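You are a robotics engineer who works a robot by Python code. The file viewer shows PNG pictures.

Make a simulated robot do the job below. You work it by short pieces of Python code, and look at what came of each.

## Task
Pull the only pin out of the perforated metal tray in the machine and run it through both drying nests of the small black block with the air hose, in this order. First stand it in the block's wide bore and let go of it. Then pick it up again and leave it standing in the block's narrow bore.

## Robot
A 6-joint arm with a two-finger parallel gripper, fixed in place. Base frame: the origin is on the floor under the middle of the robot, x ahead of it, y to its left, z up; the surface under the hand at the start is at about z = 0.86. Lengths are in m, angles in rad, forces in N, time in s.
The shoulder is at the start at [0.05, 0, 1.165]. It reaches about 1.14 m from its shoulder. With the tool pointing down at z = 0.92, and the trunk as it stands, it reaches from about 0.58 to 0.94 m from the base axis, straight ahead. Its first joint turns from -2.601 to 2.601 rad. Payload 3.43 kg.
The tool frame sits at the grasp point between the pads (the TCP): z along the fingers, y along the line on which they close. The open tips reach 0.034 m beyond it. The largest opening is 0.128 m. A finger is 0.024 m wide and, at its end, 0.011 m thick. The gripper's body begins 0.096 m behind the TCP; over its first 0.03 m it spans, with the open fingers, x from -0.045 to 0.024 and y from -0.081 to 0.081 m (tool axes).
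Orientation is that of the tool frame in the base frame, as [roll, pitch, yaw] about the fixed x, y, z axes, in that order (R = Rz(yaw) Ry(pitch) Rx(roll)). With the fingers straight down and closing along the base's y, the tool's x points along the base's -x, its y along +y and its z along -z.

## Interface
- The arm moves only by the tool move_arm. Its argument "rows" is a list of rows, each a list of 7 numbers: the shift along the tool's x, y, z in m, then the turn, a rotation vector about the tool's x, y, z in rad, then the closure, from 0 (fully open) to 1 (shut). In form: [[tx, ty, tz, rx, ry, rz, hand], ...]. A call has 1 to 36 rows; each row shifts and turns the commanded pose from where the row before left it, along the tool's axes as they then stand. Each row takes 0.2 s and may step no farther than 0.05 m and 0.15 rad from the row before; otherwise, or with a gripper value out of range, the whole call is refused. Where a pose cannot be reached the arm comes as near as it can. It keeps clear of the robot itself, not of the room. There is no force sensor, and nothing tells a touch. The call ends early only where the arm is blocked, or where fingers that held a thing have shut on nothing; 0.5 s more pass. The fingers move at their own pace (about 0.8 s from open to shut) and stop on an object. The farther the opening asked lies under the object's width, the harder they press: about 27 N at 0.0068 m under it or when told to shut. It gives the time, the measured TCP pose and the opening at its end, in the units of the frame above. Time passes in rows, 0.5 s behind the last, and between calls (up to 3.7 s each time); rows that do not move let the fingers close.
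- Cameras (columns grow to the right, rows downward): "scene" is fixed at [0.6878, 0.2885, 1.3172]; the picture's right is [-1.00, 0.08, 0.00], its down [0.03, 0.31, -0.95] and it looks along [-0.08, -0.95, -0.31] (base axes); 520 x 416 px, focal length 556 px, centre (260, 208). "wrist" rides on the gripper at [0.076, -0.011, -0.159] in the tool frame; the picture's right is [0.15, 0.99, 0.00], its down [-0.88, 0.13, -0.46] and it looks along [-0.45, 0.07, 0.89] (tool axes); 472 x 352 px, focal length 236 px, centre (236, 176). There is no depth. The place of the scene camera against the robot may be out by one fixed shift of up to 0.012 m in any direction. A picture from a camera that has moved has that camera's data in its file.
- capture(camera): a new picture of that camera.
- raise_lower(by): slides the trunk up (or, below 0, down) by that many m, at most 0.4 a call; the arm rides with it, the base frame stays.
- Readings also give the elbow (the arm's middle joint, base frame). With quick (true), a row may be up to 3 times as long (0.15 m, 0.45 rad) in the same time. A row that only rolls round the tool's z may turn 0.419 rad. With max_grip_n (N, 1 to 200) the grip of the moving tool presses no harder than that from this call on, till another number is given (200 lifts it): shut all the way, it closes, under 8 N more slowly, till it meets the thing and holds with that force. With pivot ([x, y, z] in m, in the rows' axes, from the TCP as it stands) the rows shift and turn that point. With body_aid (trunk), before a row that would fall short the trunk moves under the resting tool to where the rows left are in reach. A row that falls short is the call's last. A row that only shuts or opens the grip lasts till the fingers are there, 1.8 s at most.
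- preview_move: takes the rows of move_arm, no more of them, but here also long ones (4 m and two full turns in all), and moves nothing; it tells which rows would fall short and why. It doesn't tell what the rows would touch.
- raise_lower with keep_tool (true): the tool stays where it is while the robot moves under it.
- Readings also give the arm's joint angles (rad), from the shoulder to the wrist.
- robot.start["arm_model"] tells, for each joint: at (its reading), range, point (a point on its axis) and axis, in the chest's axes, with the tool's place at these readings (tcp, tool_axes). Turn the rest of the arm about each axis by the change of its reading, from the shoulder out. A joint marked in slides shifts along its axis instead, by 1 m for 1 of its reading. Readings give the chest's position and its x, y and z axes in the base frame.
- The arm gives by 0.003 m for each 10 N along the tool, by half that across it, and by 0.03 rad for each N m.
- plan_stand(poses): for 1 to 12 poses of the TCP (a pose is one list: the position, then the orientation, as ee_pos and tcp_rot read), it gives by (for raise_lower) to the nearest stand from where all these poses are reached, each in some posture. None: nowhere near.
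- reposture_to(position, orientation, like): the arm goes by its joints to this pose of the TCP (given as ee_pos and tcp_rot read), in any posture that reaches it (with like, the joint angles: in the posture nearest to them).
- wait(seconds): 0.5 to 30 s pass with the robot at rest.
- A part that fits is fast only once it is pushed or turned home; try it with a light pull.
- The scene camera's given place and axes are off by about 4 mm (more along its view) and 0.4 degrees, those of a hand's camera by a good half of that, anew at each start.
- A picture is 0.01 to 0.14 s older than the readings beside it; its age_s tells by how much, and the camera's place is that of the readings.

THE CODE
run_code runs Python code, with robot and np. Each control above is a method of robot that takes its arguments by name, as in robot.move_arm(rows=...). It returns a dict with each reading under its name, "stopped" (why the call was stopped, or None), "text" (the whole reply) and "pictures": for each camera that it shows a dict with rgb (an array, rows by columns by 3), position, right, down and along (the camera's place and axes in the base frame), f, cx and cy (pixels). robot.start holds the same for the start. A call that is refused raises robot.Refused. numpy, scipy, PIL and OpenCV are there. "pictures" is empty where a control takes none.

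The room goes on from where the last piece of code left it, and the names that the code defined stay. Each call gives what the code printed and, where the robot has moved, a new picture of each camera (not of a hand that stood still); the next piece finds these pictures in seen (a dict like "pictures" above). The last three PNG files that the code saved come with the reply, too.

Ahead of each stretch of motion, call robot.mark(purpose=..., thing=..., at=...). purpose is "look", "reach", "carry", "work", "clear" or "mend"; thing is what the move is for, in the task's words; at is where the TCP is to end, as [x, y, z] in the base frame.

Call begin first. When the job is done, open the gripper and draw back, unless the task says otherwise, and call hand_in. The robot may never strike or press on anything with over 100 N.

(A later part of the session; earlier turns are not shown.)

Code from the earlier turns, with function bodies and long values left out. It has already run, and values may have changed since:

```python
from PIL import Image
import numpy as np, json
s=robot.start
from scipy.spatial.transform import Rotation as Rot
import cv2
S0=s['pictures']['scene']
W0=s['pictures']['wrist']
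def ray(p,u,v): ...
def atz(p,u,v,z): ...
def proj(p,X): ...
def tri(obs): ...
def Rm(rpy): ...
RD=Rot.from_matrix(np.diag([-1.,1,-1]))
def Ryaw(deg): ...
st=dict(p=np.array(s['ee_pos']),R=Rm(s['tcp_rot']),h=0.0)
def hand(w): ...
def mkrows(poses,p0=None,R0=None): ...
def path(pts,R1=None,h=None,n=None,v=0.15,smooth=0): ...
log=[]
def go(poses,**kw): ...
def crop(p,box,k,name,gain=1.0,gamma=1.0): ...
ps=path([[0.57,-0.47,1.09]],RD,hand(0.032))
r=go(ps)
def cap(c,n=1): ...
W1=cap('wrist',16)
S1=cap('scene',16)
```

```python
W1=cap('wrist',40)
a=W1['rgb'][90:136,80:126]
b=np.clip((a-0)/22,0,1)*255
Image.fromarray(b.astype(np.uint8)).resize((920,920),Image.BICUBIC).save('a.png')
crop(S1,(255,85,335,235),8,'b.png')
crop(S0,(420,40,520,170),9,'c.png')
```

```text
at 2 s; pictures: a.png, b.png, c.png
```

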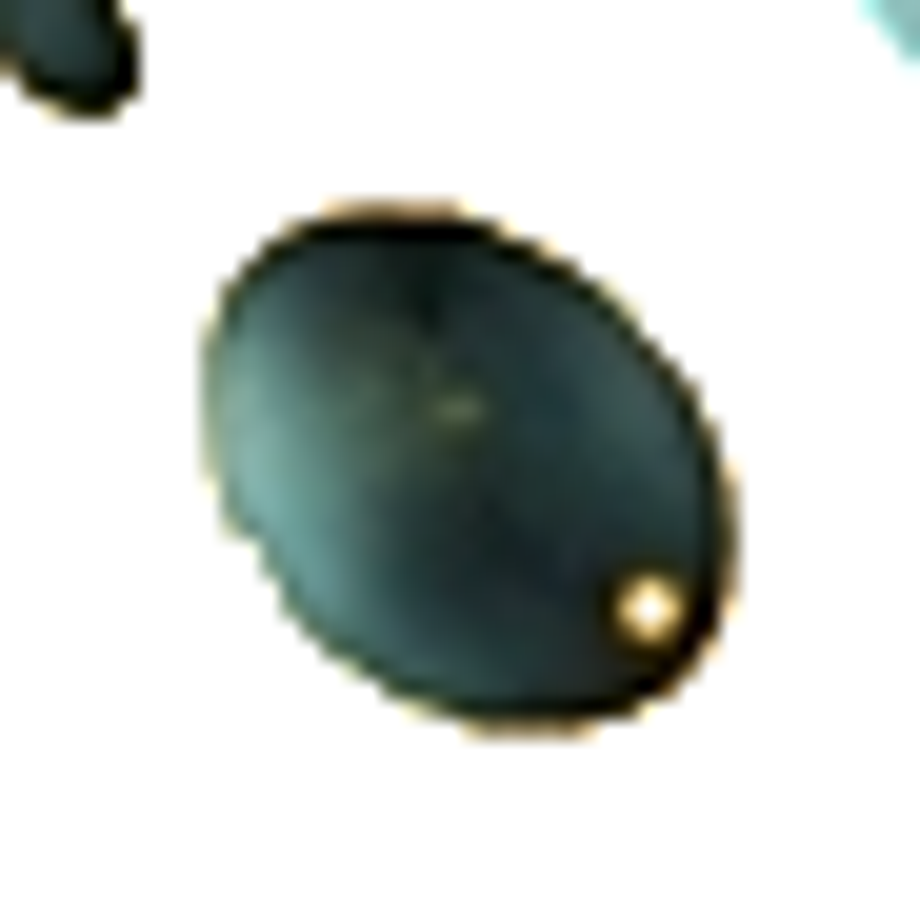

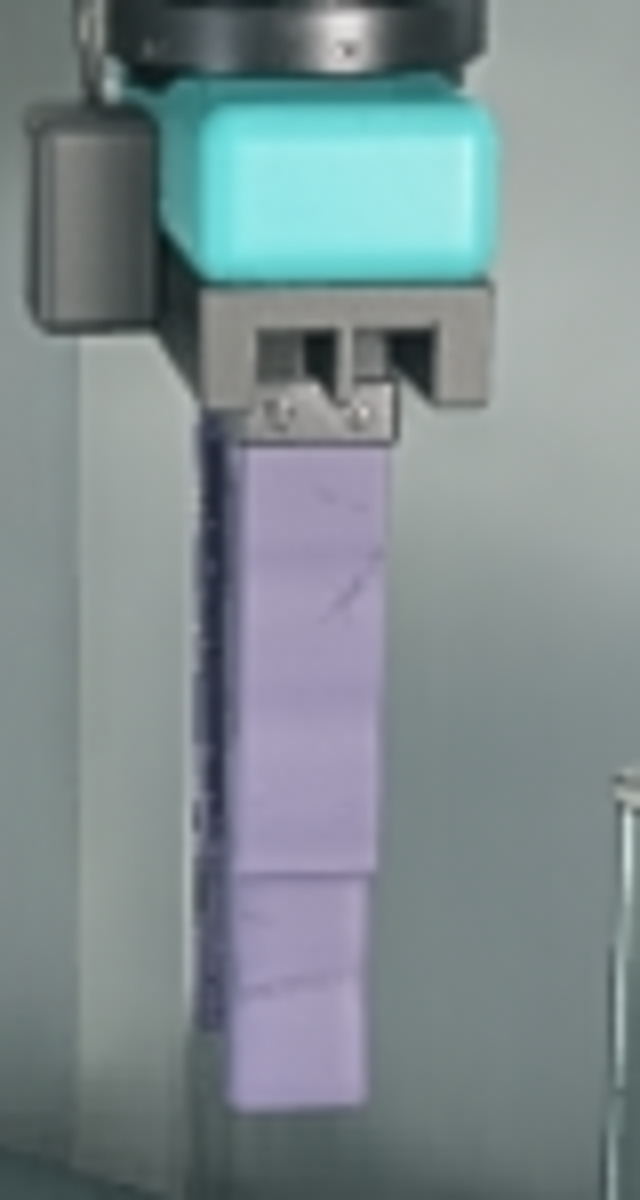

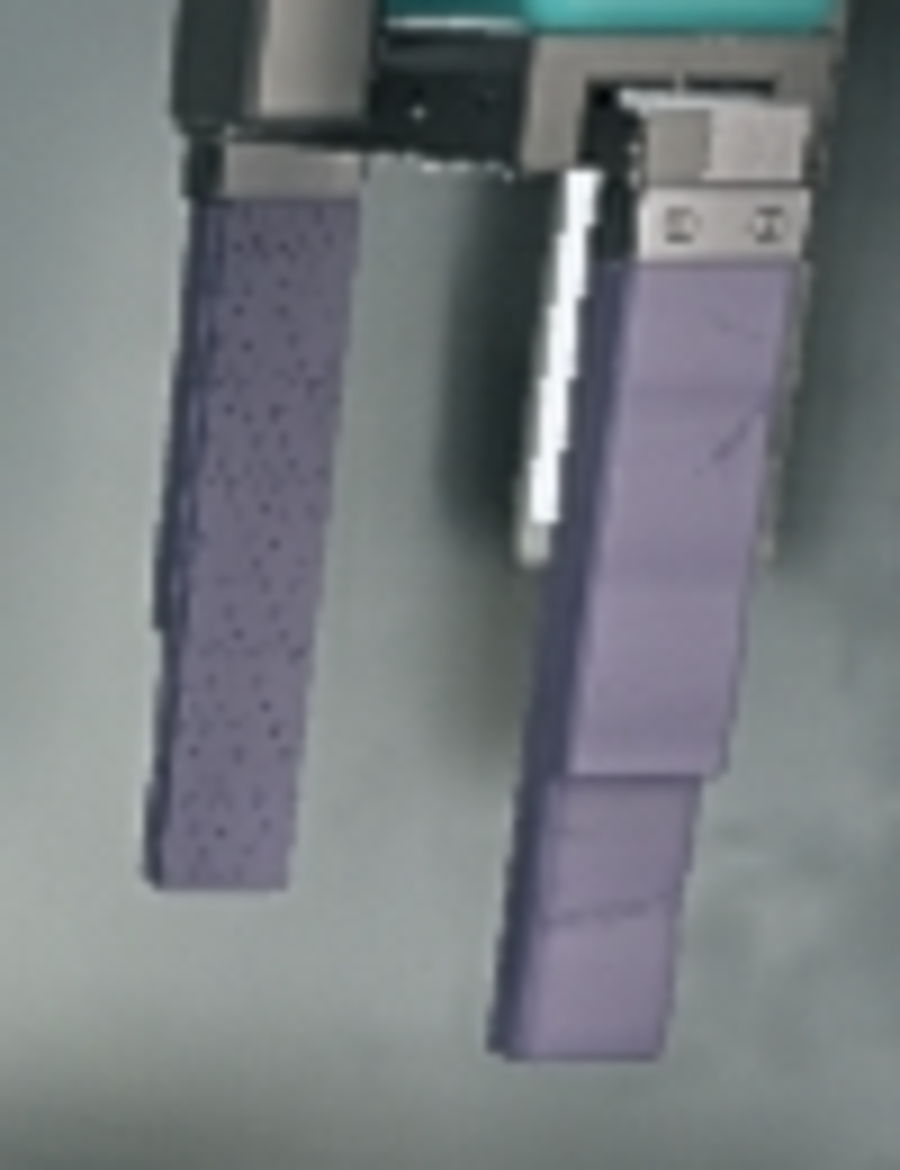

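```python
from scipy.optimize import least_squares
def pose(r): return (np.array(r['ee_pos']),Rm(r['tcp_rot']))
T0=pose(s);T1=pose(log[0])
def camR(p):
    M=np.array([p['right'],p['down'],p['along']]).T; return Rot.from_matrix(M)
for W,T in((W0,T0),(W1,T1)):
    print(T[1].inv().apply(W['position']-T[0]),(T[1].inv()*camR(W)).as_rotvec())
views={'W0':(W0,T0),'W1':(W1,T1),'S':(S0,None)}
obs={ # name: {view:(u,v)}
'wide':{'S':(261.1,262.0),'W1':(103.2,113.4)},
'narrow':{'S':(274.6,256.1),'W1':(83.1,91.4)},
'bs1':{'S':(260.1,251.5),'W1':(67.5,107.4)},
'bs2':{'S':(230.1,264.9),'W1':(114.6,152.0)},
'bc1':{'S':(295,261.3),'W1':(100.5,65.8)},
'cA':{'S':(338.7,309.7),'W1':(246.3,56.3)},
'cB':{'S':(164.5,245.7),'W1':(59.5,210.7)},
'ball1':{'S':(313,313.7),'W1':(254.5,92.5),'W0':(247,211.5)},
'ball2':{'S':(297.3,298.2),'W1':(216.2,99),'W0':(223.3,215)},
'ball3':{'S':(257.8,283.4),'W1':(173.2,133.8)},
'ball4':{'S':(226.6,280.3),'W1':(162.7,164)},
'ball5':{'S':(262.2,346.5),'W1':(298,156.5)},
'ball6':{'S':(182.3,321.7),'W1':(239.7,208.5)},
'hole1':{'S':(166.8,255.7),'W1':(91.2,210.3)},
'cltf':{'S':(427,202),'W0':(259.3,181.7)},
'cltr':{'S':(465,181),'W0':(180,80.5)},
'screw':{'S':(505.5,391),'W0':(332.7,110.2)},
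}
toolobs=[('S',T0,(-0.012,-0.064,0.034),(438.0,138.7)),('S',T0,(0.012,-0.064,0.034),(451.9,138.7)),
('S',T0,(-0.012,0.075,0.034),(476.7,157.8)),('S',T0,(0.012,0.075,0.034),(493.4,157.6)),
('S',T1,(-0.012,0.0268,0.034),(283.6,223.8)),('S',T1,(0.012,0.0268,0.034),(300.8,223.1)),
('W1',T1,(0.012,-0.0158,0.034),(219.7,139.3)),('W1',T1,(0.012,0.0158,0.034),(259,145)),
('W0',T0,(0.012,-0.064,0.034),(163.3,131.7)),('W0',T0,(0.012,0.064,0.034),(313.3,153)),('W0',T0,(-0.012,0.064,0.034),(306.7,175))]
def fixcam(p,x,scene):
    q=dict(p); R=camR(p); o=0 if scene else 6
    q['position']=p['position']+R.apply(x[o:o+3]); M=(R*Rot.from_rotvec(x[o+3:o+6])).as_matrix()
    q['right'],q['down'],q['along']=M.T
    q['k']=x[12] if scene else x[13]; q['f']=p['f']*(1+(x[14] if scene else x[15]))
    return q
def proj(p,X):
    q=np.array(X)-p['position']; z=q@p['along']; a=(q@p['right'])/z; b=(q@p['down'])/z
    d=1+p.get('k',0)*(a*a+b*b)
    return np.stack([p['cx']+p['f']*a*d,p['cy']+p['f']*b*d],-1)
def ray(p,u,v):
    a0=(u-p['cx'])/p['f'];b0=(v-p['cy'])/p['f'];a,b=a0,b0
    for _ in range(10):
        d=1+p.get('k',0)*(a*a+b*b);a,b=a0/d,b0/d
    d=np.array(p['along'])+np.array(p['right'])*a+np.array(p['down'])*b
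    return np.array(p['position']),d/np.linalg.norm(d)
def BA(ks=0.05,fs=0.005,verbose=True):
    names=list(obs); X0=[tri([(views[v][0],*uv) for v,uv in obs[n].items()])[0] for n in names]
    sig=np.r_[[0.008]*3,[0.007]*3,[0.0025]*3,[0.004]*3,ks,ks,fs,fs]
    def res(x):
        C={v:fixcam(views[v][0],x,v=='S') for v in views}; R=[x[:16]/sig]
        for i,n in enumerate(names):
            for v,uv in obs[n].items(): R.append((proj(C[v],x[16+3*i:19+3*i])-uv)/0.35)
        for v,T,t,uv in toolobs: R.append((proj(C[v],T[0]+T[1].apply(t))-uv)/0.5)
        return np.concatenate(R)
    o=least_squares(res,np.r_[np.zeros(16),np.ravel(X0)],loss='soft_l1',x_scale=0.001)
    x=o.x; sd=np.sqrt(np.diag(np.linalg.inv(o.jac.T@o.jac)))
    C={v:fixcam(views[v][0],x,v=='S') for v in views}; P={n:x[16+3*i:19+3*i] for i,n in enumerate(names)}
    print('cost',o.cost,'\nx',x[:16],'\nsd',sd[:16])
    if verbose:
        for i,n in enumerate(names): print(n,P[n],sd[16+3*i:19+3*i],{v:np.round(proj(C[v],P[n])-uv,1).tolist() for v,uv in obs[n].items()})
        for v,T,t,uv in toolobs: print(v,t,np.round(proj(C[v],T[0]+T[1].apply(t))-uv,1))
    return x[:16],C,P
xc,C,P=BA(ks=1e-5,verbose=False)
xc,C,P=BA()
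for z in (0.86,0.865,0.87,0.875): print(z,atz(C['W1'],112.4,120.4,z))
print('tray corner',tri([(C['S'],172.5,381.5),(C['W1'],339,228)]))
for z in (0.92,0.925,0.93,0.935): print('pin',atz(C['S'],65.5,348,z))
```

```text
[ 0.0758 -0.0128 -0.1587] [-0.3884 -0.3336  1.3966]
[ 0.0769 -0.0121 -0.1594] [-0.3879 -0.3412  1.3975]
cost 19.705077957718 
x [ 0.0104  0.0042  0.008   0.0091  0.0042 -0.0041 -0.0004 -0.0009  0.0025
 -0.0003  0.0002  0.0031  0.      0.      0.0003 -0.0031] 
sd [0.0026 0.0032 0.0038 0.0039 0.0031 0.0017 0.0007 0.0006 0.0014 0.0026
 0.0028 0.0029 0.     0.     0.0047 0.0044]
cost 19.560359101234678 
x [ 0.0104  0.0037  0.0065  0.0084  0.0041 -0.0042 -0.0003 -0.0008  0.0024
 -0.     -0.0002  0.0029  0.0089  0.0039  0.0005 -0.0033] 
sd [0.0026 0.0033 0.0051 0.0041 0.0031 0.0018 0.0007 0.0007 0.0015 0.0027
 0.0029 0.0029 0.0209 0.0126 0.0047 0.0052]
wide [ 0.5938 -0.6616  0.9022] [0.0008 0.0016 0.002 ] {'S': [0.0, 0.0], 'W1': [-0.0, 0.0]}
narrow [ 0.5664 -0.6848  0.9036] [0.0008 0.002  0.0022] {'S': [-0.1, -0.1], 'W1': [0.0, -0.1]}
bs1 [ 0.5918 -0.7099  0.9035] [0.001  0.0024 0.0023] {'S': [-0.1, -0.1], 'W1': [0.0, -0.1]}
bs2 [ 0.6516 -0.6502  0.9032] [0.001  0.0014 0.0019] {'S': [-0.0, -0.0], 'W1': [0.0, -0.0]}
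bc1 [ 0.5306 -0.6577  0.9032] [0.0008 0.0018 0.002 ] {'S': [0.3, 0.1], 'W1': [-0.1, 0.2]}
cA [ 0.4917 -0.4693  0.9024] [0.0008 0.0008 0.0012] {'S': [-0.7, -0.0], 'W1': [0.1, -0.3]}
cB [ 0.7784 -0.7563  0.9025] [0.0019 0.0027 0.0024] {'S': [-0.1, -0.1], 'W1': [0.0, -0.2]}
ball1 [ 0.5338 -0.4512  0.9069] [0.0005 0.0007 0.0011] {'S': [0.0, 0.1], 'W1': [0.1, -0.1], 'W0': [-0.2, 0.2]}
ball2 [ 0.5499 -0.5022  0.9074] [0.0006 0.0008 0.0012] {'S': [0.1, 0.0], 'W1': [0.1, 0.1], 'W0': [-0.1, -0.0]}
ball3 [ 0.608  -0.56    0.9076] [0.0007 0.001  0.0015] {'S': [0.0, 0.0], 'W1': [-0.0, 0.0]}
ball4 [ 0.6596 -0.5752  0.9077] [0.0009 0.001  0.0016] {'S': [0.1, 0.1], 'W1': [-0.0, 0.1]}
ball5 [ 0.6174 -0.3677  0.9064] [0.0006 0.0008 0.0011] {'S': [0.0, 0.0], 'W1': [-0.0, 0.0]}
ball6 [ 0.7273 -0.4428  0.9061] [0.001  0.0008 0.0013] {'S': [0.2, 0.1], 'W1': [-0.1, 0.3]}
hole1 [ 0.7693 -0.7005  0.9037] [0.0017 0.0019 0.0022] {'S': [0.1, 0.1], 'W1': [-0.0, 0.1]}
cltf [ 0.3686 -0.4695  1.0732] [0.0007 0.0006 0.0006] {'S': [-0.4, -0.1], 'W0': [0.2, -0.3]}
cltr [ 0.263  -0.5738  1.0748] [0.0005 0.0007 0.0009] {'S': [0.7, 0.1], 'W0': [-0.1, 0.2]}
screw [ 0.2994 -0.3138  0.8583] [0.001  0.0013 0.001 ] {'S': [-0.1, -0.0], 'W0': [0.1, -0.1]}
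S (-0.012, -0.064, 0.034) [-0.7  0. ]
S (0.012, -0.064, 0.034) [-0.  -0.1]
S (-0.012, 0.075, 0.034) [ 0.1 -0. ]
S (0.012, 0.075, 0.034) [ 0.4 -0. ]
S (-0.012, 0.0268, 0.034) [ 0.1 -0.2]
S (0.012, 0.0268, 0.034) [-0.   0.1]
W1 (0.012, -0.0158, 0.034) [2.2 0.2]
W1 (0.012, 0.0158, 0.034) [-0.4 -0.5]
W0 (0.012, -0.064, 0.034) [0.3 0. ]
W0 (0.012, 0.064, 0.034) [-0.  -0.7]
W0 (-0.012, 0.064, 0.034) [-1.1  1.8]
0.86 [ 0.6155 -0.67    0.86  ]
0.865 [ 0.6139 -0.6676  0.865 ]
0.87 [ 0.6123 -0.6651  0.87  ]
0.875 [ 0.6107 -0.6627  0.875 ]
tray corner (array([ 0.7293, -0.2703,  0.9257]), [array([0.27, 0.16]), array([-0.07,  0.2 ])])
pin [ 0.8721 -0.3615  0.92  ]
pin [ 0.8697 -0.3533  0.925 ]
pin [ 0.8672 -0.345   0.93  ]
pin [ 0.8647 -0.3368  0.935 ]
at 2 s; pictures: none, as the robot has not moved
```

```python
for W in (W0,W1): print(W['position'],(camR(W)*camR(W0).inv()).as_rotvec())
crop(S1,(0,0,270,300),5,'a.png',gamma=2.0)
ims=[Image.fromarray(S1['rgb'].astype(np.uint8)).crop((u-8,v-8,u+8,v+8)).resize((320,320),Image.BICUBIC) for u,v in((8,27),(88,27),(157,27),(331,36),(505,391))]
o=Image.new('RGB',(1600,320))
for i,m in enumerate(ims): o.paste(m,(320*i,0))
o.save('b.png')
d=cv2.GaussianBlur(S1['rgb'].mean(2)-S0['rgb'].mean(2),(0,0),1.0)
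Image.fromarray(np.clip(128+d*8,0,255).astype(np.uint8)).resize((1040,832)).save('c.png')
```

```text
[ 0.2319 -0.5197  1.3393] [0. 0. 0.]
[ 0.4938 -0.4822  1.2478] [-0.0022  0.0011 -0.0017]
at 2 s; pictures: a.png, b.png, c.png
```

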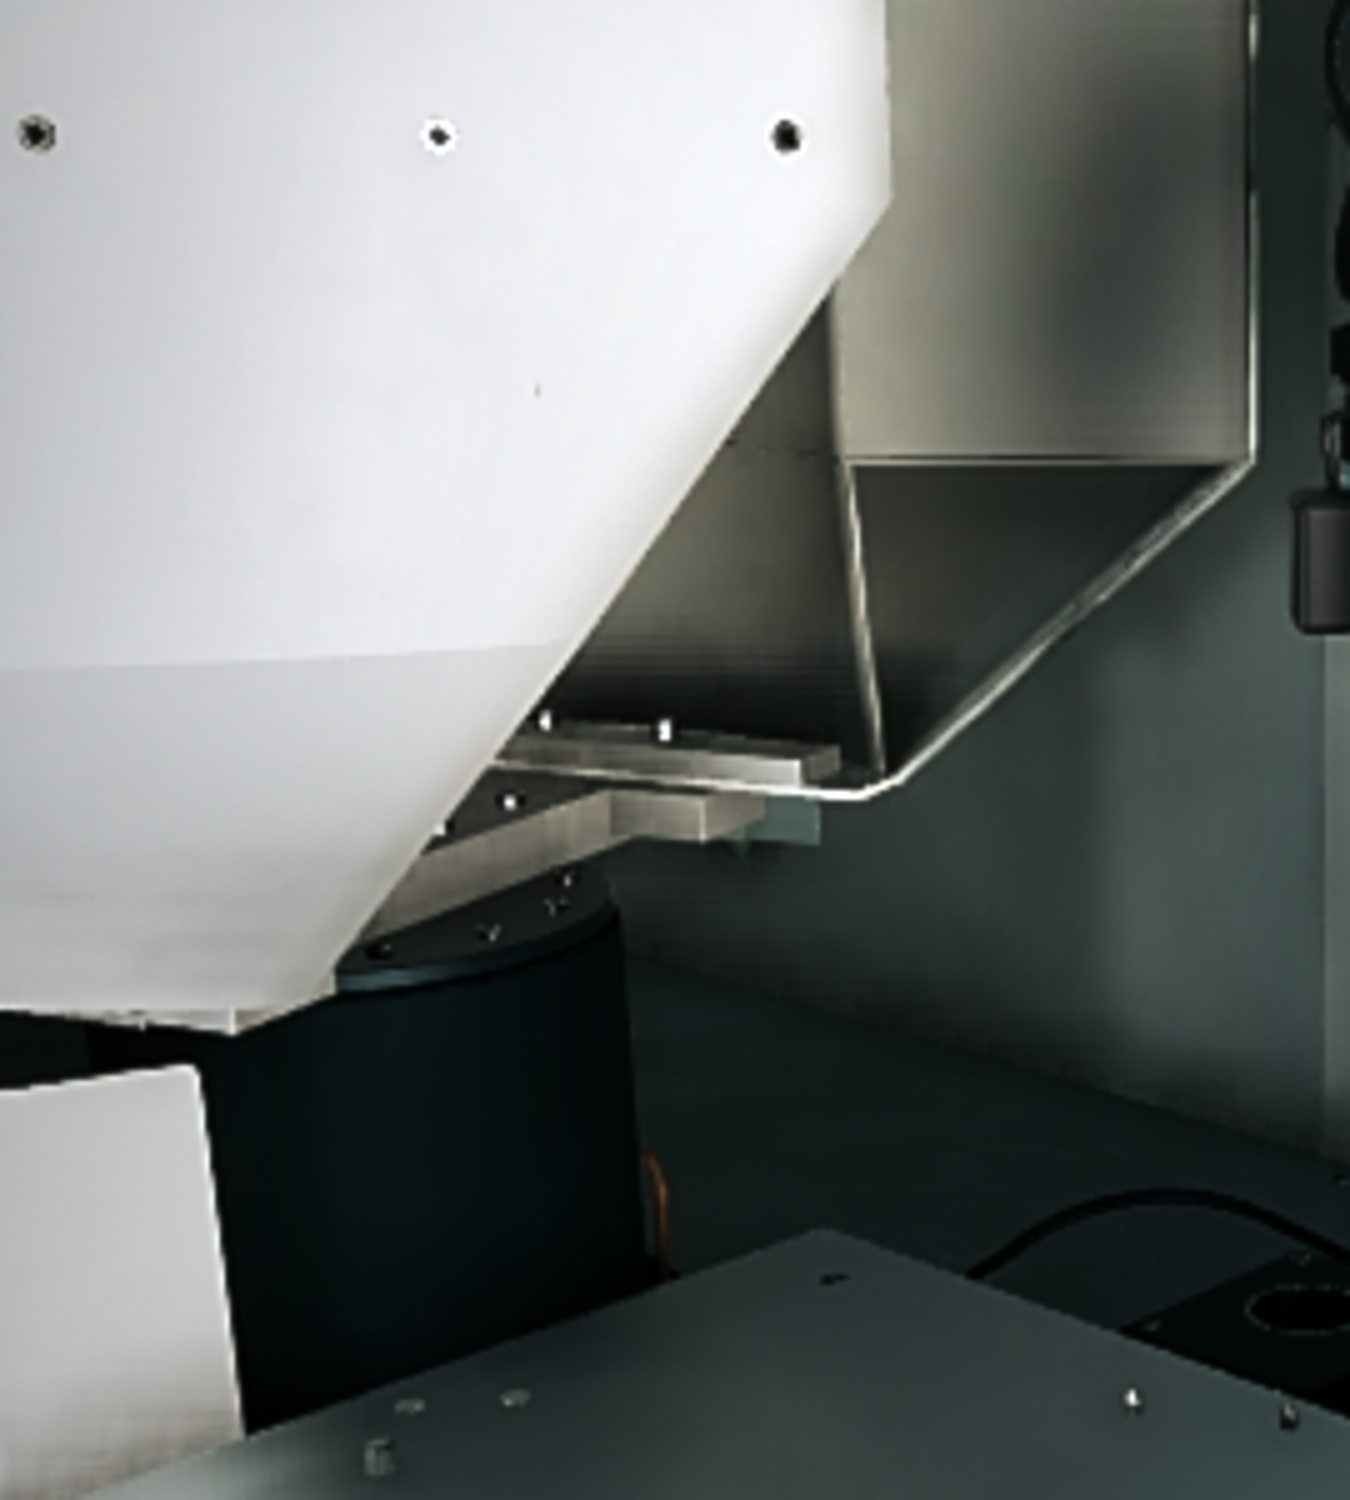

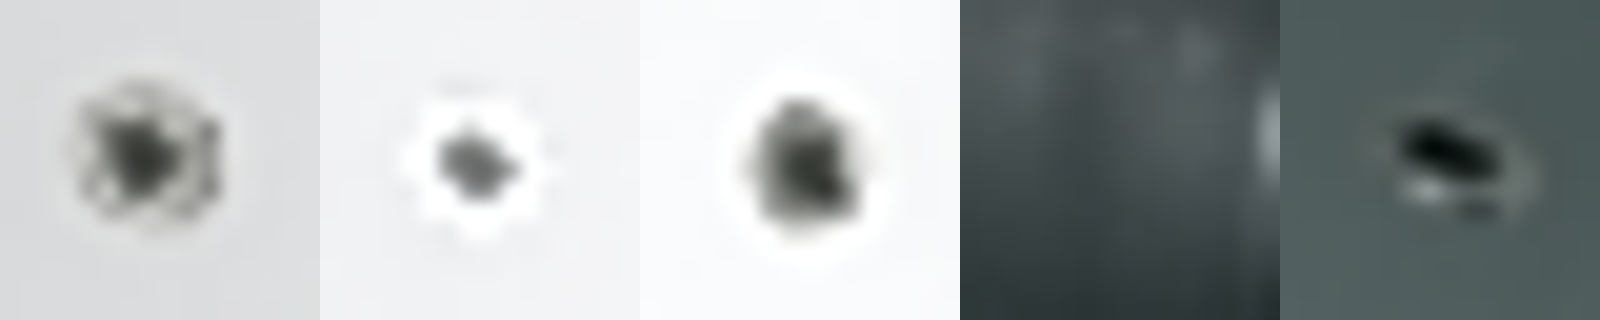

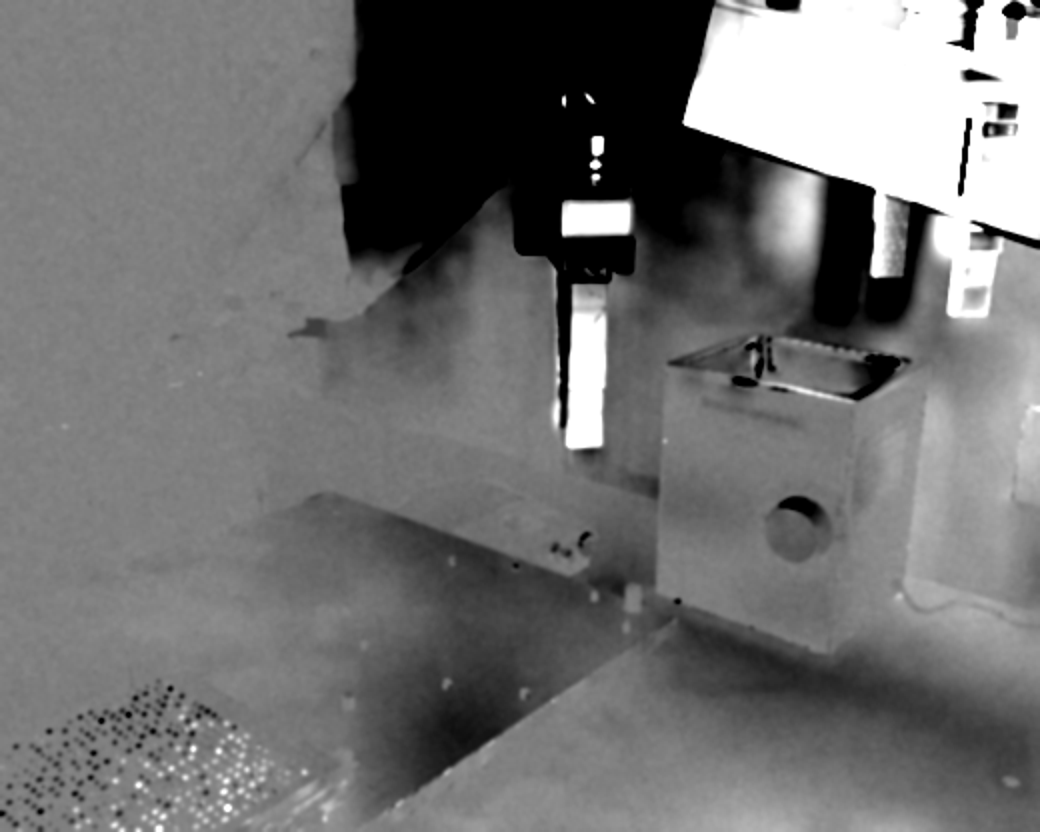

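```python
RG=Rot.from_euler('y',-2.5,degrees=True)*RD
camT=(RD.inv().apply(W1['position']-np.array([0.57,-0.47,1.0885])),RD.inv()*camR(W1))
def simcam(p,R):
    q=dict(W1); q['position']=np.array(p)+R.apply(camT[0]); q['right'],q['down'],q['along']=(R*camT[1]).as_matrix().T; return fixcam(q,xc,False)
tgt=[0.825,-0.342,1.075]
c=simcam(tgt,RG)
print(proj(c,[0.869,-0.352,0.926]),proj(c,[0.869,-0.352,0.966]),proj(c,[0.94,-0.53,1.06]),proj(c,[0.92,-0.46,1.08]))
ps=path([[0.68,-0.35,1.09],tgt],RG,smooth=4)
print(robot.preview_move(rows=mkrows(ps))['text'])
robot.mark(purpose="reach",thing="pin in the perforated tray",at=tgt)
r=go(ps); T2=pose(r)
W2=cap('wrist',16); S2=cap('scene',16)
crop(W2,(0,0,472,352),3,'a.png'); crop(S2,(0,0,300,416),3,'b.png')
print(W2['position'],c['position'])
```

```text
[226.2085 147.8261] [224.8218 160.3354] [ 31.733  242.5997] [ 90.9873 251.3605]
every row is in reach
cmd [ 0.825 -0.342  1.075] | meas [0.8254, -0.3397, 1.0752] [-3.129, 0.052, 3.137] roterr [-0.0126 -0.0083 -0.0052] w 0.0315 stopped None j [0.417, 1.756, 0.0, 0.328, 0.01, -1.703, -0.41] [-0.64, 0.07]
[ 0.7398 -0.3499  1.2302] [ 0.7424 -0.3544  1.2283]
at 5 s; pictures: scene, wrist, a.png, b.png
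```

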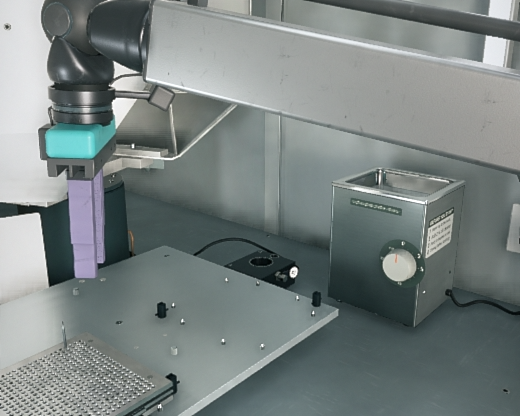

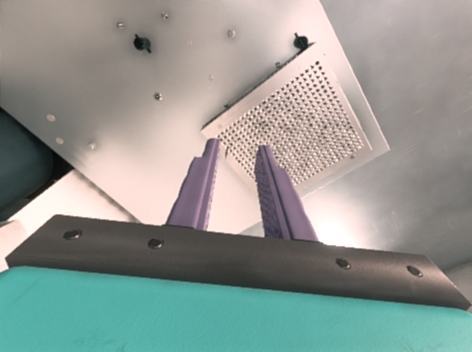

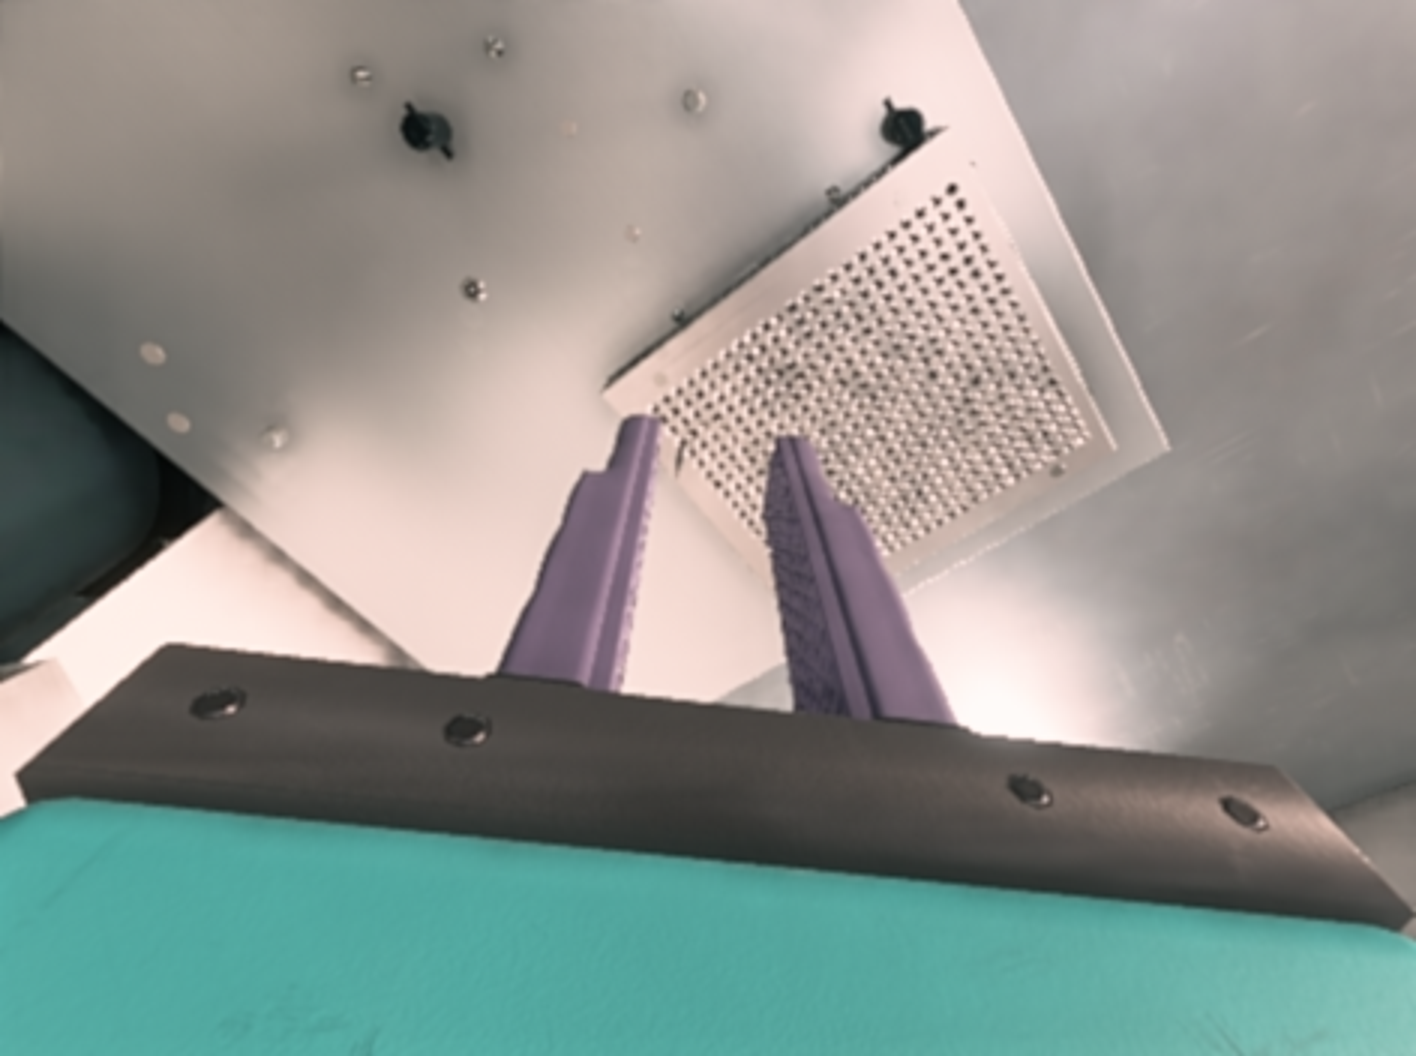

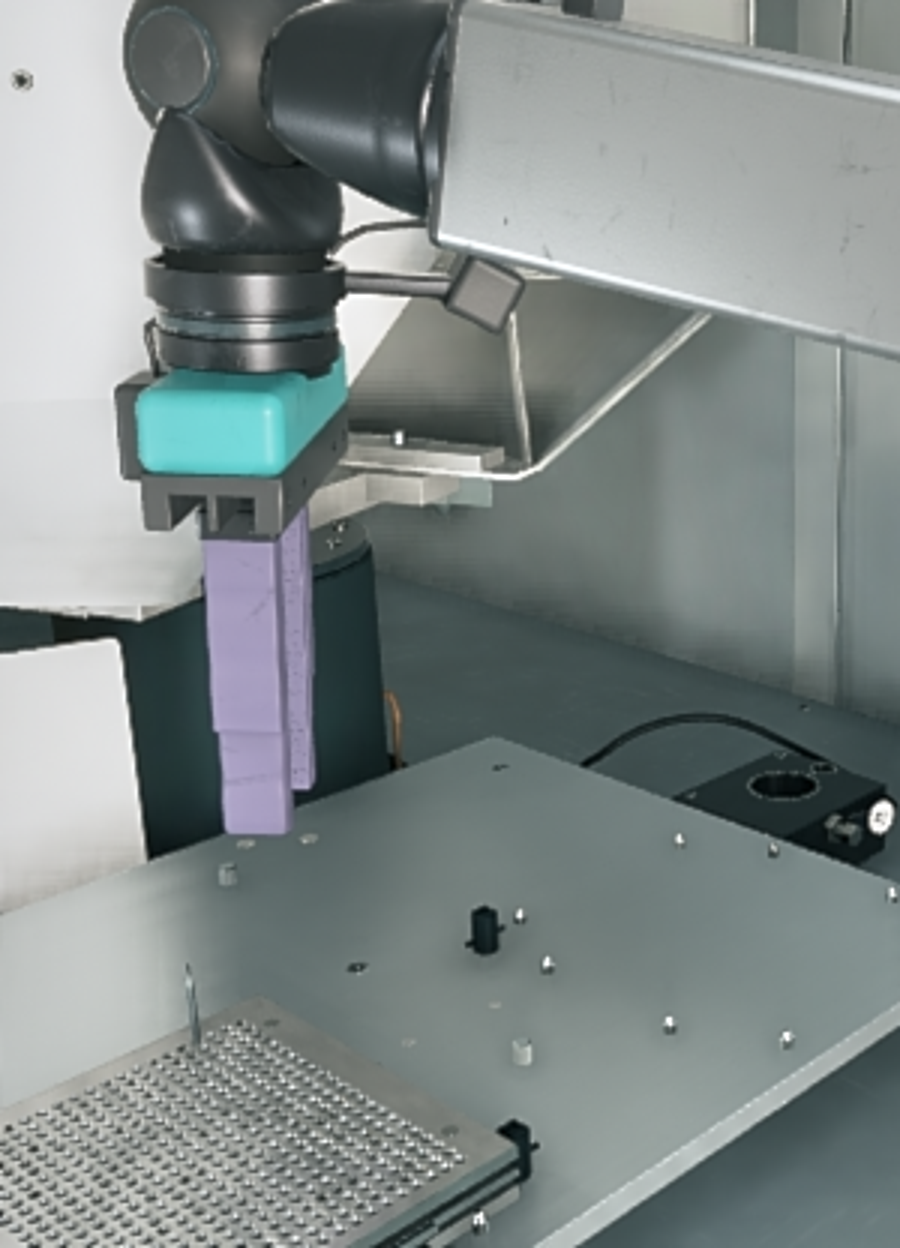

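```python
for W,T in((W0,T0),(W1,T1),(W2,T2)):
    print(T[1].inv().apply(W['position']-T[0]),(T[1].inv()*camR(W)).as_matrix().T.ravel())
print((camR(W2)*camR(W0).inv()).as_rotvec())
am=s['arm_model']
def FK(r):
    q=np.array(r['joint angles'])-am['at']; R=Rot.identity(); t=np.zeros(3)
    for i in range(7):
        a=np.array(am['axis'][i]);p=np.array(am['point'][i])
        if am['slides'][i]: Ri=Rot.identity();ti=a*q[i]
        else: Ri=Rot.from_rotvec(a*q[i]);ti=p-Ri.apply(p)
        t=t+R.apply(ti);R=R*Ri
    Cx=Rot.from_matrix(np.array(r['chest axes']).T)
    return np.array(r['chest position'])+Cx.apply(R.apply(am['tcp'])+t),Cx*R*Rot.from_matrix(np.array(am['tool_axes']).T)
for r_ in [s]+log:
    p,R=FK(r_); print(p,(R*RD.inv()).as_rotvec(),'|',r_['ee_pos'],(Rm(r_['tcp_rot'])*RD.inv()).as_rotvec())
c2=fixcam(W2,xc,False)
print('housing',tri([(C['S'],47,206.5),(c2,18,220)]))
crop(W2,(195,115,275,175),16,'a.png')
crop(S2,(55,225,125,295),16,'b.png')
crop(W2,(195,25,395,205),7,'c.png')
```

```text
[ 0.0758 -0.0128 -0.1587] [ 0.1457  0.9893 -0.0013 -0.882   0.1293 -0.4532 -0.4482  0.0672  0.8914]
[ 0.0769 -0.0121 -0.1594] [ 0.143   0.9897  0.0038 -0.8801  0.1289 -0.457  -0.4527  0.062   0.8895]
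[ 0.0774 -0.0126 -0.1591] [ 0.1469  0.9892 -0.0001 -0.8808  0.1308 -0.455  -0.4501  0.0669  0.8905]
[-0.0131 -0.0531 -0.0043]
[ 0.3079 -0.5066  1.1803] [0.0001 0.0001 0.0001] | [0.3079, -0.5069, 1.1807] [-0.0006 -0.001   0.0006]
[ 0.5705 -0.469   1.0883] [ 0.0013  0.0045 -0.0004] | [0.5699, -0.4697, 1.088] [0.0016 0.005  0.0016]
[ 0.8247 -0.3399  1.0755] [-0.0128 -0.0526 -0.0053] | [0.8254, -0.3397, 1.0752] [-0.0127 -0.052  -0.0049]
housing (array([ 0.93  , -0.5502,  1.0499]), [array([1.83, 1.6 ]), array([-1.42,  3.56])])
at 5 s; pictures: a.png, b.png, c.png
```

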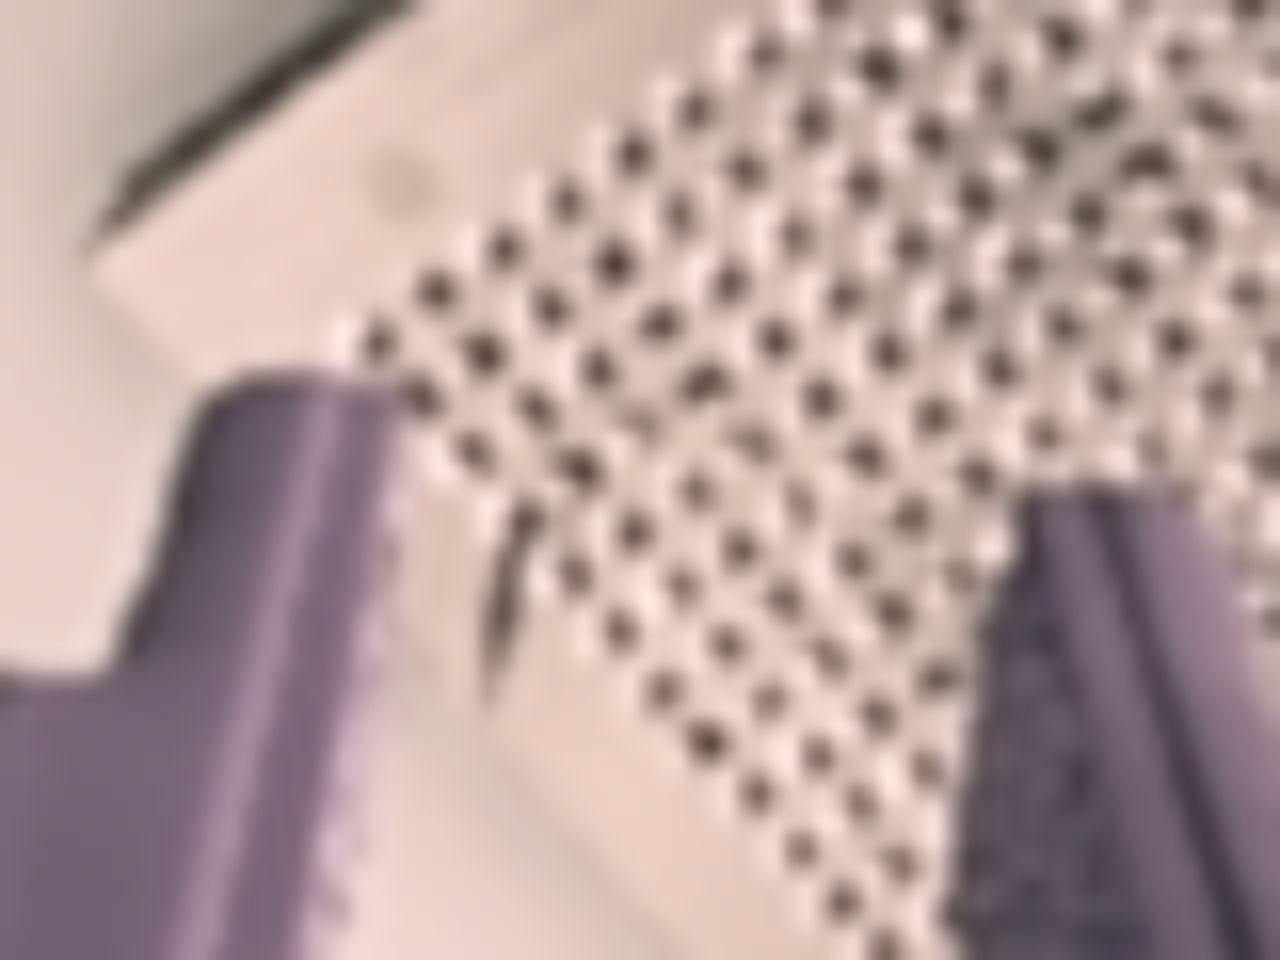

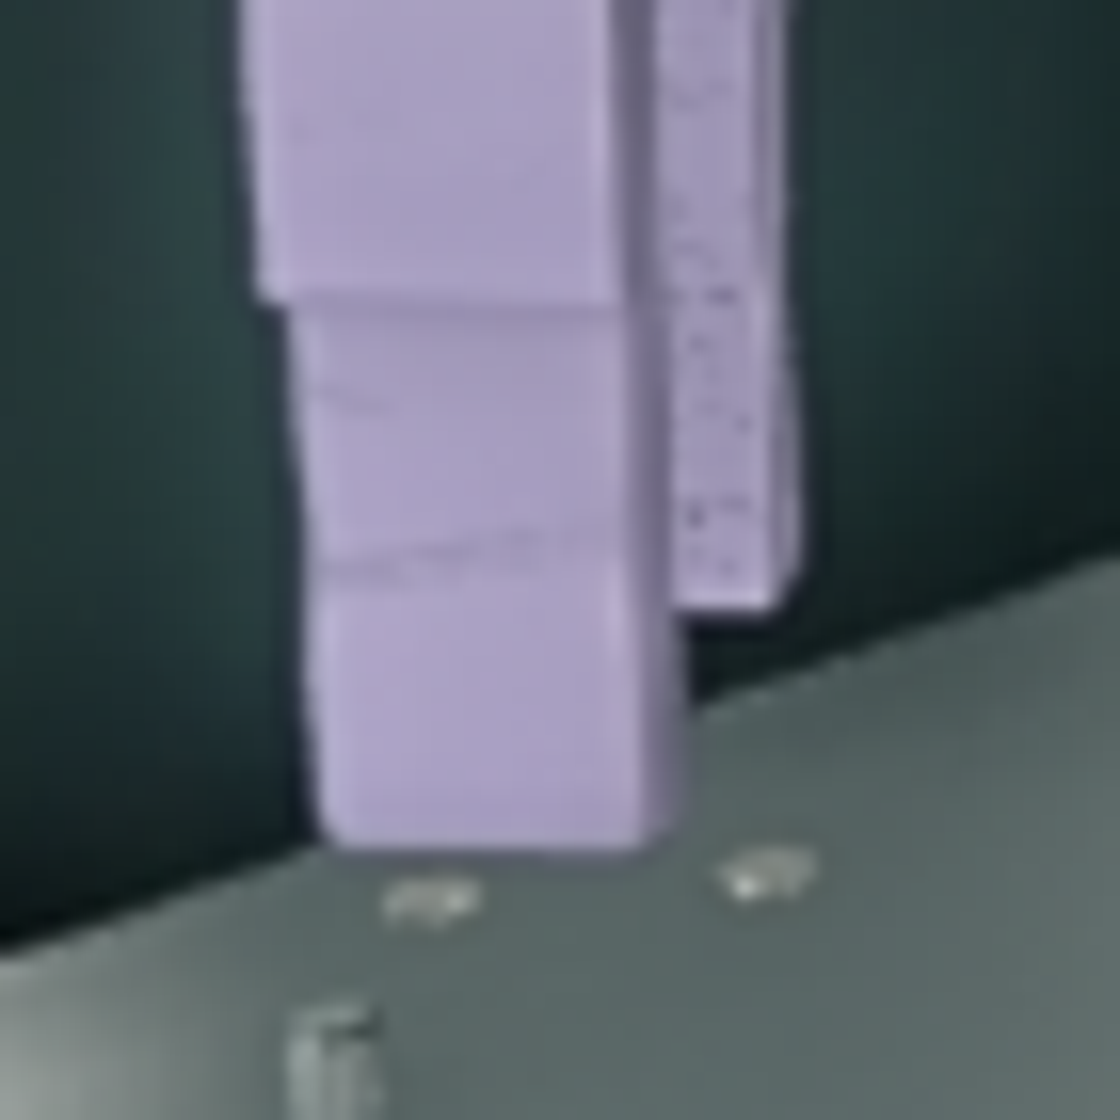

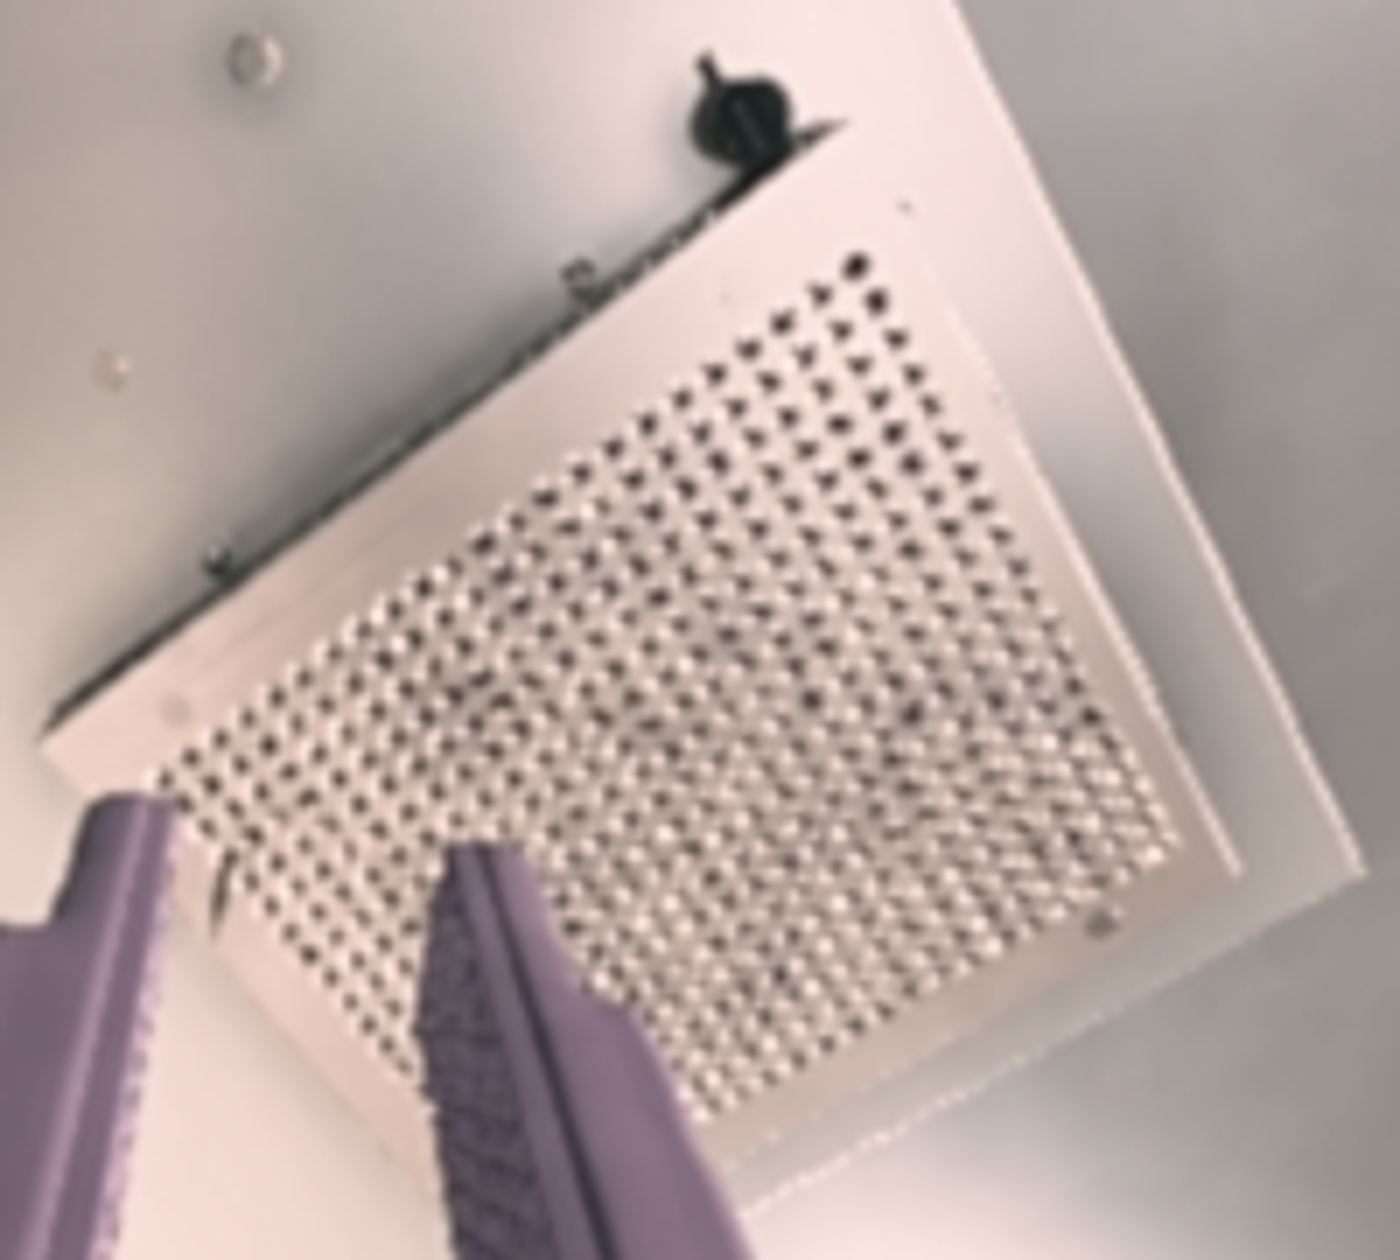

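```python
W2b=cap('wrist',8); S2b=cap('scene',8)
print(W2b['position']-W2['position'],(camR(W2b)*camR(W2).inv()).as_rotvec())
print(robot.capture(camera='wrist')['text'])
camT=(np.array([0.0764,-0.0128,-0.1590]),RD.inv()*camR(W0))
def tool(W):
    R=camR(W)*camT[1].inv(); return (W['position']-R.apply(camT[0]),R)
for W in (W0,W1,W2,W2b):
    p,R=tool(W); print(p,(R*RD.inv()).as_rotvec())
T0,T1,T2=tool(W0),tool(W1),tool(W2)
views={'W0':(W0,T0),'W1':(W1,T1),'W2':(W2,T2),'S':(S0,None)}
obs['ball6']['W2']=(164.8,15.7)
obs.update({
'ball7':{'S':(173.2,305.3),'W2':(120.3,25.2)},
'scr2':{'S':(119.2,322.6),'W2':(158.2,96.6)},
'dot1':{'S':(103,279.6),'W2':(50.8,117.8)},
'dot2':{'S':(82,281.2),'W2':(59.4,141)},
'dot3':{'S':(136.3,347.4),'W2':(211,77.7)},
'dot4':{'S':(164.9,335),'W2':(189.8,42.7)},
'trayd':{'S':(90.6,340.9),'W2':(220.1,126.4)},
'trayc':{'S':(86,331.3),'W2':(200.4,131.3)},
'pinfoot':{'S':(65.6,347.6),'W2':(227.6,147.4)},
'pintip':{'S':(62.4,320.9),'W2':(225.5,159.3)},
})
toolobs=[('S',T0,(-0.012,-0.064,0.034),(437.6,138.7)),('S',T0,(0.012,-0.064,0.034),(451.9,138.7)),
('S',T0,(0,0.075,0.034),(485.2,157.7)),
('S',T1,(0,0.0268,0.034),(292.3,223.5)),
('S',T2,(0,0.0268,0.034),(85.3,278.2)),('S',T2,(0.012,-0.0158,0.034),(103.4,263.2)),
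('W1',T1,(0.012,-0.0158,0.034),(220.2,139.3)),('W1',T1,(0.012,0.0158,0.034),(258.7,145)),
('W0',T0,(0.012,-0.064,0.034),(163.3,131.7)),('W0',T0,(0.012,0.064,0.034),(313.3,153))]
xc,C,P=BA(ks=0.01,fs=0.003)
```

```text
[0. 0. 0.] [0. 0. 0.]
taken
[ 0.3083 -0.5069  1.1803] [0. 0. 0.]
[ 0.57   -0.4699  1.0887] [-0.0022  0.0011 -0.0017]
[ 0.8246 -0.3395  1.0753] [-0.0131 -0.0531 -0.0043]
[ 0.8246 -0.3395  1.0753] [-0.0131 -0.0531 -0.0043]
cost 20.83962162088627 
x [ 0.0138  0.0008  0.0078  0.0055 -0.0003 -0.0017 -0.0002 -0.0007  0.0016
 -0.0013 -0.0005  0.0001  0.0054 -0.0067 -0.0015 -0.0003] 
sd [0.0022 0.0023 0.0029 0.003  0.0027 0.0014 0.0007 0.0006 0.0012 0.0024
 0.0029 0.0026 0.0098 0.0074 0.0033 0.0027]
wide [ 0.595  -0.663   0.9015] [0.0007 0.0012 0.0014] {'S': [0.1, 0.0], 'W1': [-0.0, 0.1]}
narrow [ 0.5675 -0.6869  0.9024] [0.0007 0.0013 0.0015] {'S': [-0.1, -0.0], 'W1': [0.0, -0.0]}
bs1 [ 0.5932 -0.7125  0.9022] [0.0008 0.0014 0.0016] {'S': [-0.1, -0.0], 'W1': [0.0, -0.1]}
bs2 [ 0.6529 -0.6509  0.9029] [0.0008 0.0011 0.0014] {'S': [-0.0, -0.0], 'W1': [0.0, -0.0]}
bc1 [ 0.5313 -0.6596  0.9021] [0.0008 0.0012 0.0014] {'S': [0.5, 0.1], 'W1': [-0.1, 0.2]}
cA [ 0.4919 -0.4696  0.9023] [0.0006 0.0008 0.0008] {'S': [-0.5, -0.0], 'W1': [0.1, -0.2]}
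cB [ 0.7809 -0.7584  0.9022] [0.0014 0.0018 0.002 ] {'S': [-0.3, -0.3], 'W1': [0.1, -0.3]}
ball1 [ 0.5343 -0.4514  0.9071] [0.0005 0.0008 0.0008] {'S': [0.1, 0.1], 'W1': [0.1, -0.0], 'W0': [-0.4, 0.1]}
ball2 [ 0.5505 -0.5023  0.9075] [0.0006 0.0008 0.0009] {'S': [0.1, -0.0], 'W1': [0.1, 0.2], 'W0': [-0.3, -0.1]}
ball3 [ 0.6089 -0.5601  0.9076] [0.0006 0.0009 0.0011] {'S': [0.1, 0.0], 'W1': [-0.0, 0.1]}
ball4 [ 0.6606 -0.5753  0.9079] [0.0007 0.001  0.0012] {'S': [0.2, 0.1], 'W1': [-0.1, 0.2]}
ball5 [ 0.6177 -0.3679  0.9069] [0.0006 0.0008 0.0007] {'S': [0.1, 0.0], 'W1': [-0.0, 0.1]}
ball6 [ 0.7282 -0.4414  0.9067] [0.0005 0.0013 0.0018] {'S': [0.1, 0.7], 'W1': [0.5, 0.7], 'W2': [-0.8, -0.1]}
hole1 [ 0.7712 -0.7014  0.9036] [0.0011 0.0013 0.0015] {'S': [0.0, 0.0], 'W1': [-0.0, 0.0]}
cltf [ 0.369  -0.4694  1.0733] [0.0007 0.0007 0.0007] {'S': [-0.4, -0.2], 'W0': [0.2, -0.3]}
cltr [ 0.2635 -0.5743  1.0741] [0.0005 0.0007 0.0009] {'S': [0.7, 0.1], 'W0': [-0.1, 0.2]}
screw [ 0.2997 -0.3139  0.8581] [0.0009 0.0012 0.001 ] {'S': [-0.1, -0.0], 'W0': [0.1, -0.1]}
ball7 [ 0.7446 -0.4914  0.9087] [0.0006 0.0011 0.0012] {'S': [0.1, -0.0], 'W2': [-0.0, 0.1]}
scr2 [ 0.8202 -0.4503  0.9053] [0.0006 0.001  0.0012] {'S': [-0.0, -0.0], 'W2': [0.0, -0.0]}
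dot1 [ 0.872  -0.6039  0.9037] [0.0011 0.002  0.0018] {'S': [-0.1, -0.0], 'W2': [0.0, -0.1]}
dot2 [ 0.9064 -0.5992  0.9043] [0.0013 0.0019 0.0018] {'S': [-0.2, -0.1], 'W2': [0.0, -0.2]}
dot3 [ 0.7867 -0.3825  0.9047] [0.0005 0.0008 0.001 ] {'S': [0.0, 0.0], 'W2': [-0.0, 0.0]}
dot4 [ 0.7511 -0.4113  0.9048] [0.0005 0.0008 0.001 ] {'S': [-0.1, 0.0], 'W2': [0.0, -0.1]}
trayd [ 0.8408 -0.3629  0.9291] [0.0005 0.0007 0.0009] {'S': [0.0, 0.0], 'W2': [-0.0, 0.0]}
trayc [ 0.8518 -0.3881  0.9288] [0.0006 0.0008 0.001 ] {'S': [0.2, 0.1], 'W2': [-0.0, 0.2]}
pinfoot [ 0.869  -0.3495  0.929 ] [0.0005 0.0007 0.0009] {'S': [0.1, 0.0], 'W2': [-0.0, 0.1]}
pintip [ 0.8691 -0.3502  0.9665] [0.0005 0.0006 0.0008] {'S': [0.2, 0.1], 'W2': [-0.0, 0.2]}
S (-0.012, -0.064, 0.034) [-0.2  0. ]
S (0.012, -0.064, 0.034) [ 0.1 -0.2]
S (0, 0.075, 0.034) [-0.1  0.1]
S (0, 0.0268, 0.034) [-0.3 -0.1]
S (0, 0.0268, 0.034) [-0.  -0.2]
S (0.012, -0.0158, 0.034) [-0.3 -0.4]
W1 (0.012, -0.0158, 0.034) [1.3 0.2]
W1 (0.012, 0.0158, 0.034) [-0.4 -0.3]
W0 (0.012, -0.064, 0.034) [ 0.7 -0.3]
W0 (0.012, 0.064, 0.034) [-0.4 -0.6]
at 5 s; pictures: none, as the robot has not moved
```

```python
sh=np.array([0.05,0,1.1646])
def reach(p,R): return np.linalg.norm(p-R.apply([0,0,0.246])-sh)
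print(reach(np.array([0.885,-0.35,0.98]),RD)-0.014,reach(np.array([0.885,-0.35,1.04]),RD)-0.024)
for row in ([-0.1,0,0.0],[-0.1,0.34,0.4],[0.6,-0.6,0.4],[0.6,-0.6,0.0],[0.6,1.3,0.3]):
    t=robot.preview_move(rows=[row+[0,0,0,st['h']]])['text']
    print(row,t[:130],'| cmd',round(reach(st['p']+st['R'].apply(row),st['R'])-0.8935,4),'meas',round(reach(T2[0]+T2[1].apply(row),T2[1])-0.8935,4))
crop(S2,(110,365,190,416),16,'a.png')
```

```text
0.8934662307766609 0.8894894416467001
[-0.1, 0, 0.0] would fall short: row 1 (row 1: joint 3 at its end (1 is at the shoulder); short by 0.051 m and 0.0 rad; no clear posture reaches  | cmd 0.0496 meas 0.0454
[-0.1, 0.34, 0.4] would fall short: row 1 (row 1: joint 3 at its end (1 is at the shoulder); short by 0.038 m and 0.0 rad; the last pose is in reach | cmd 0.02 meas 0.0233
[0.6, -0.6, 0.4] would fall short: row 1 (row 1: joint 3 at its end (1 is at the shoulder); short by 0.181 m and 0.0 rad; no clear posture reaches  | cmd 0.1031 meas 0.0995
[0.6, -0.6, 0.0] would fall short: row 1 (row 1: joint 3 at its end (1 is at the shoulder); short by 0.132 m and 0.0 rad; no clear posture reaches  | cmd 0.0716 meas 0.0631
[0.6, 1.3, 0.3] would fall short: row 1 (row 1: joint 3 at its end (1 is at the shoulder); short by 0.114 m and 0.0 rad; no clear posture reaches  | cmd 0.0956 meas 0.1047
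at 5 s; pictures: scene, wrist, a.png
```

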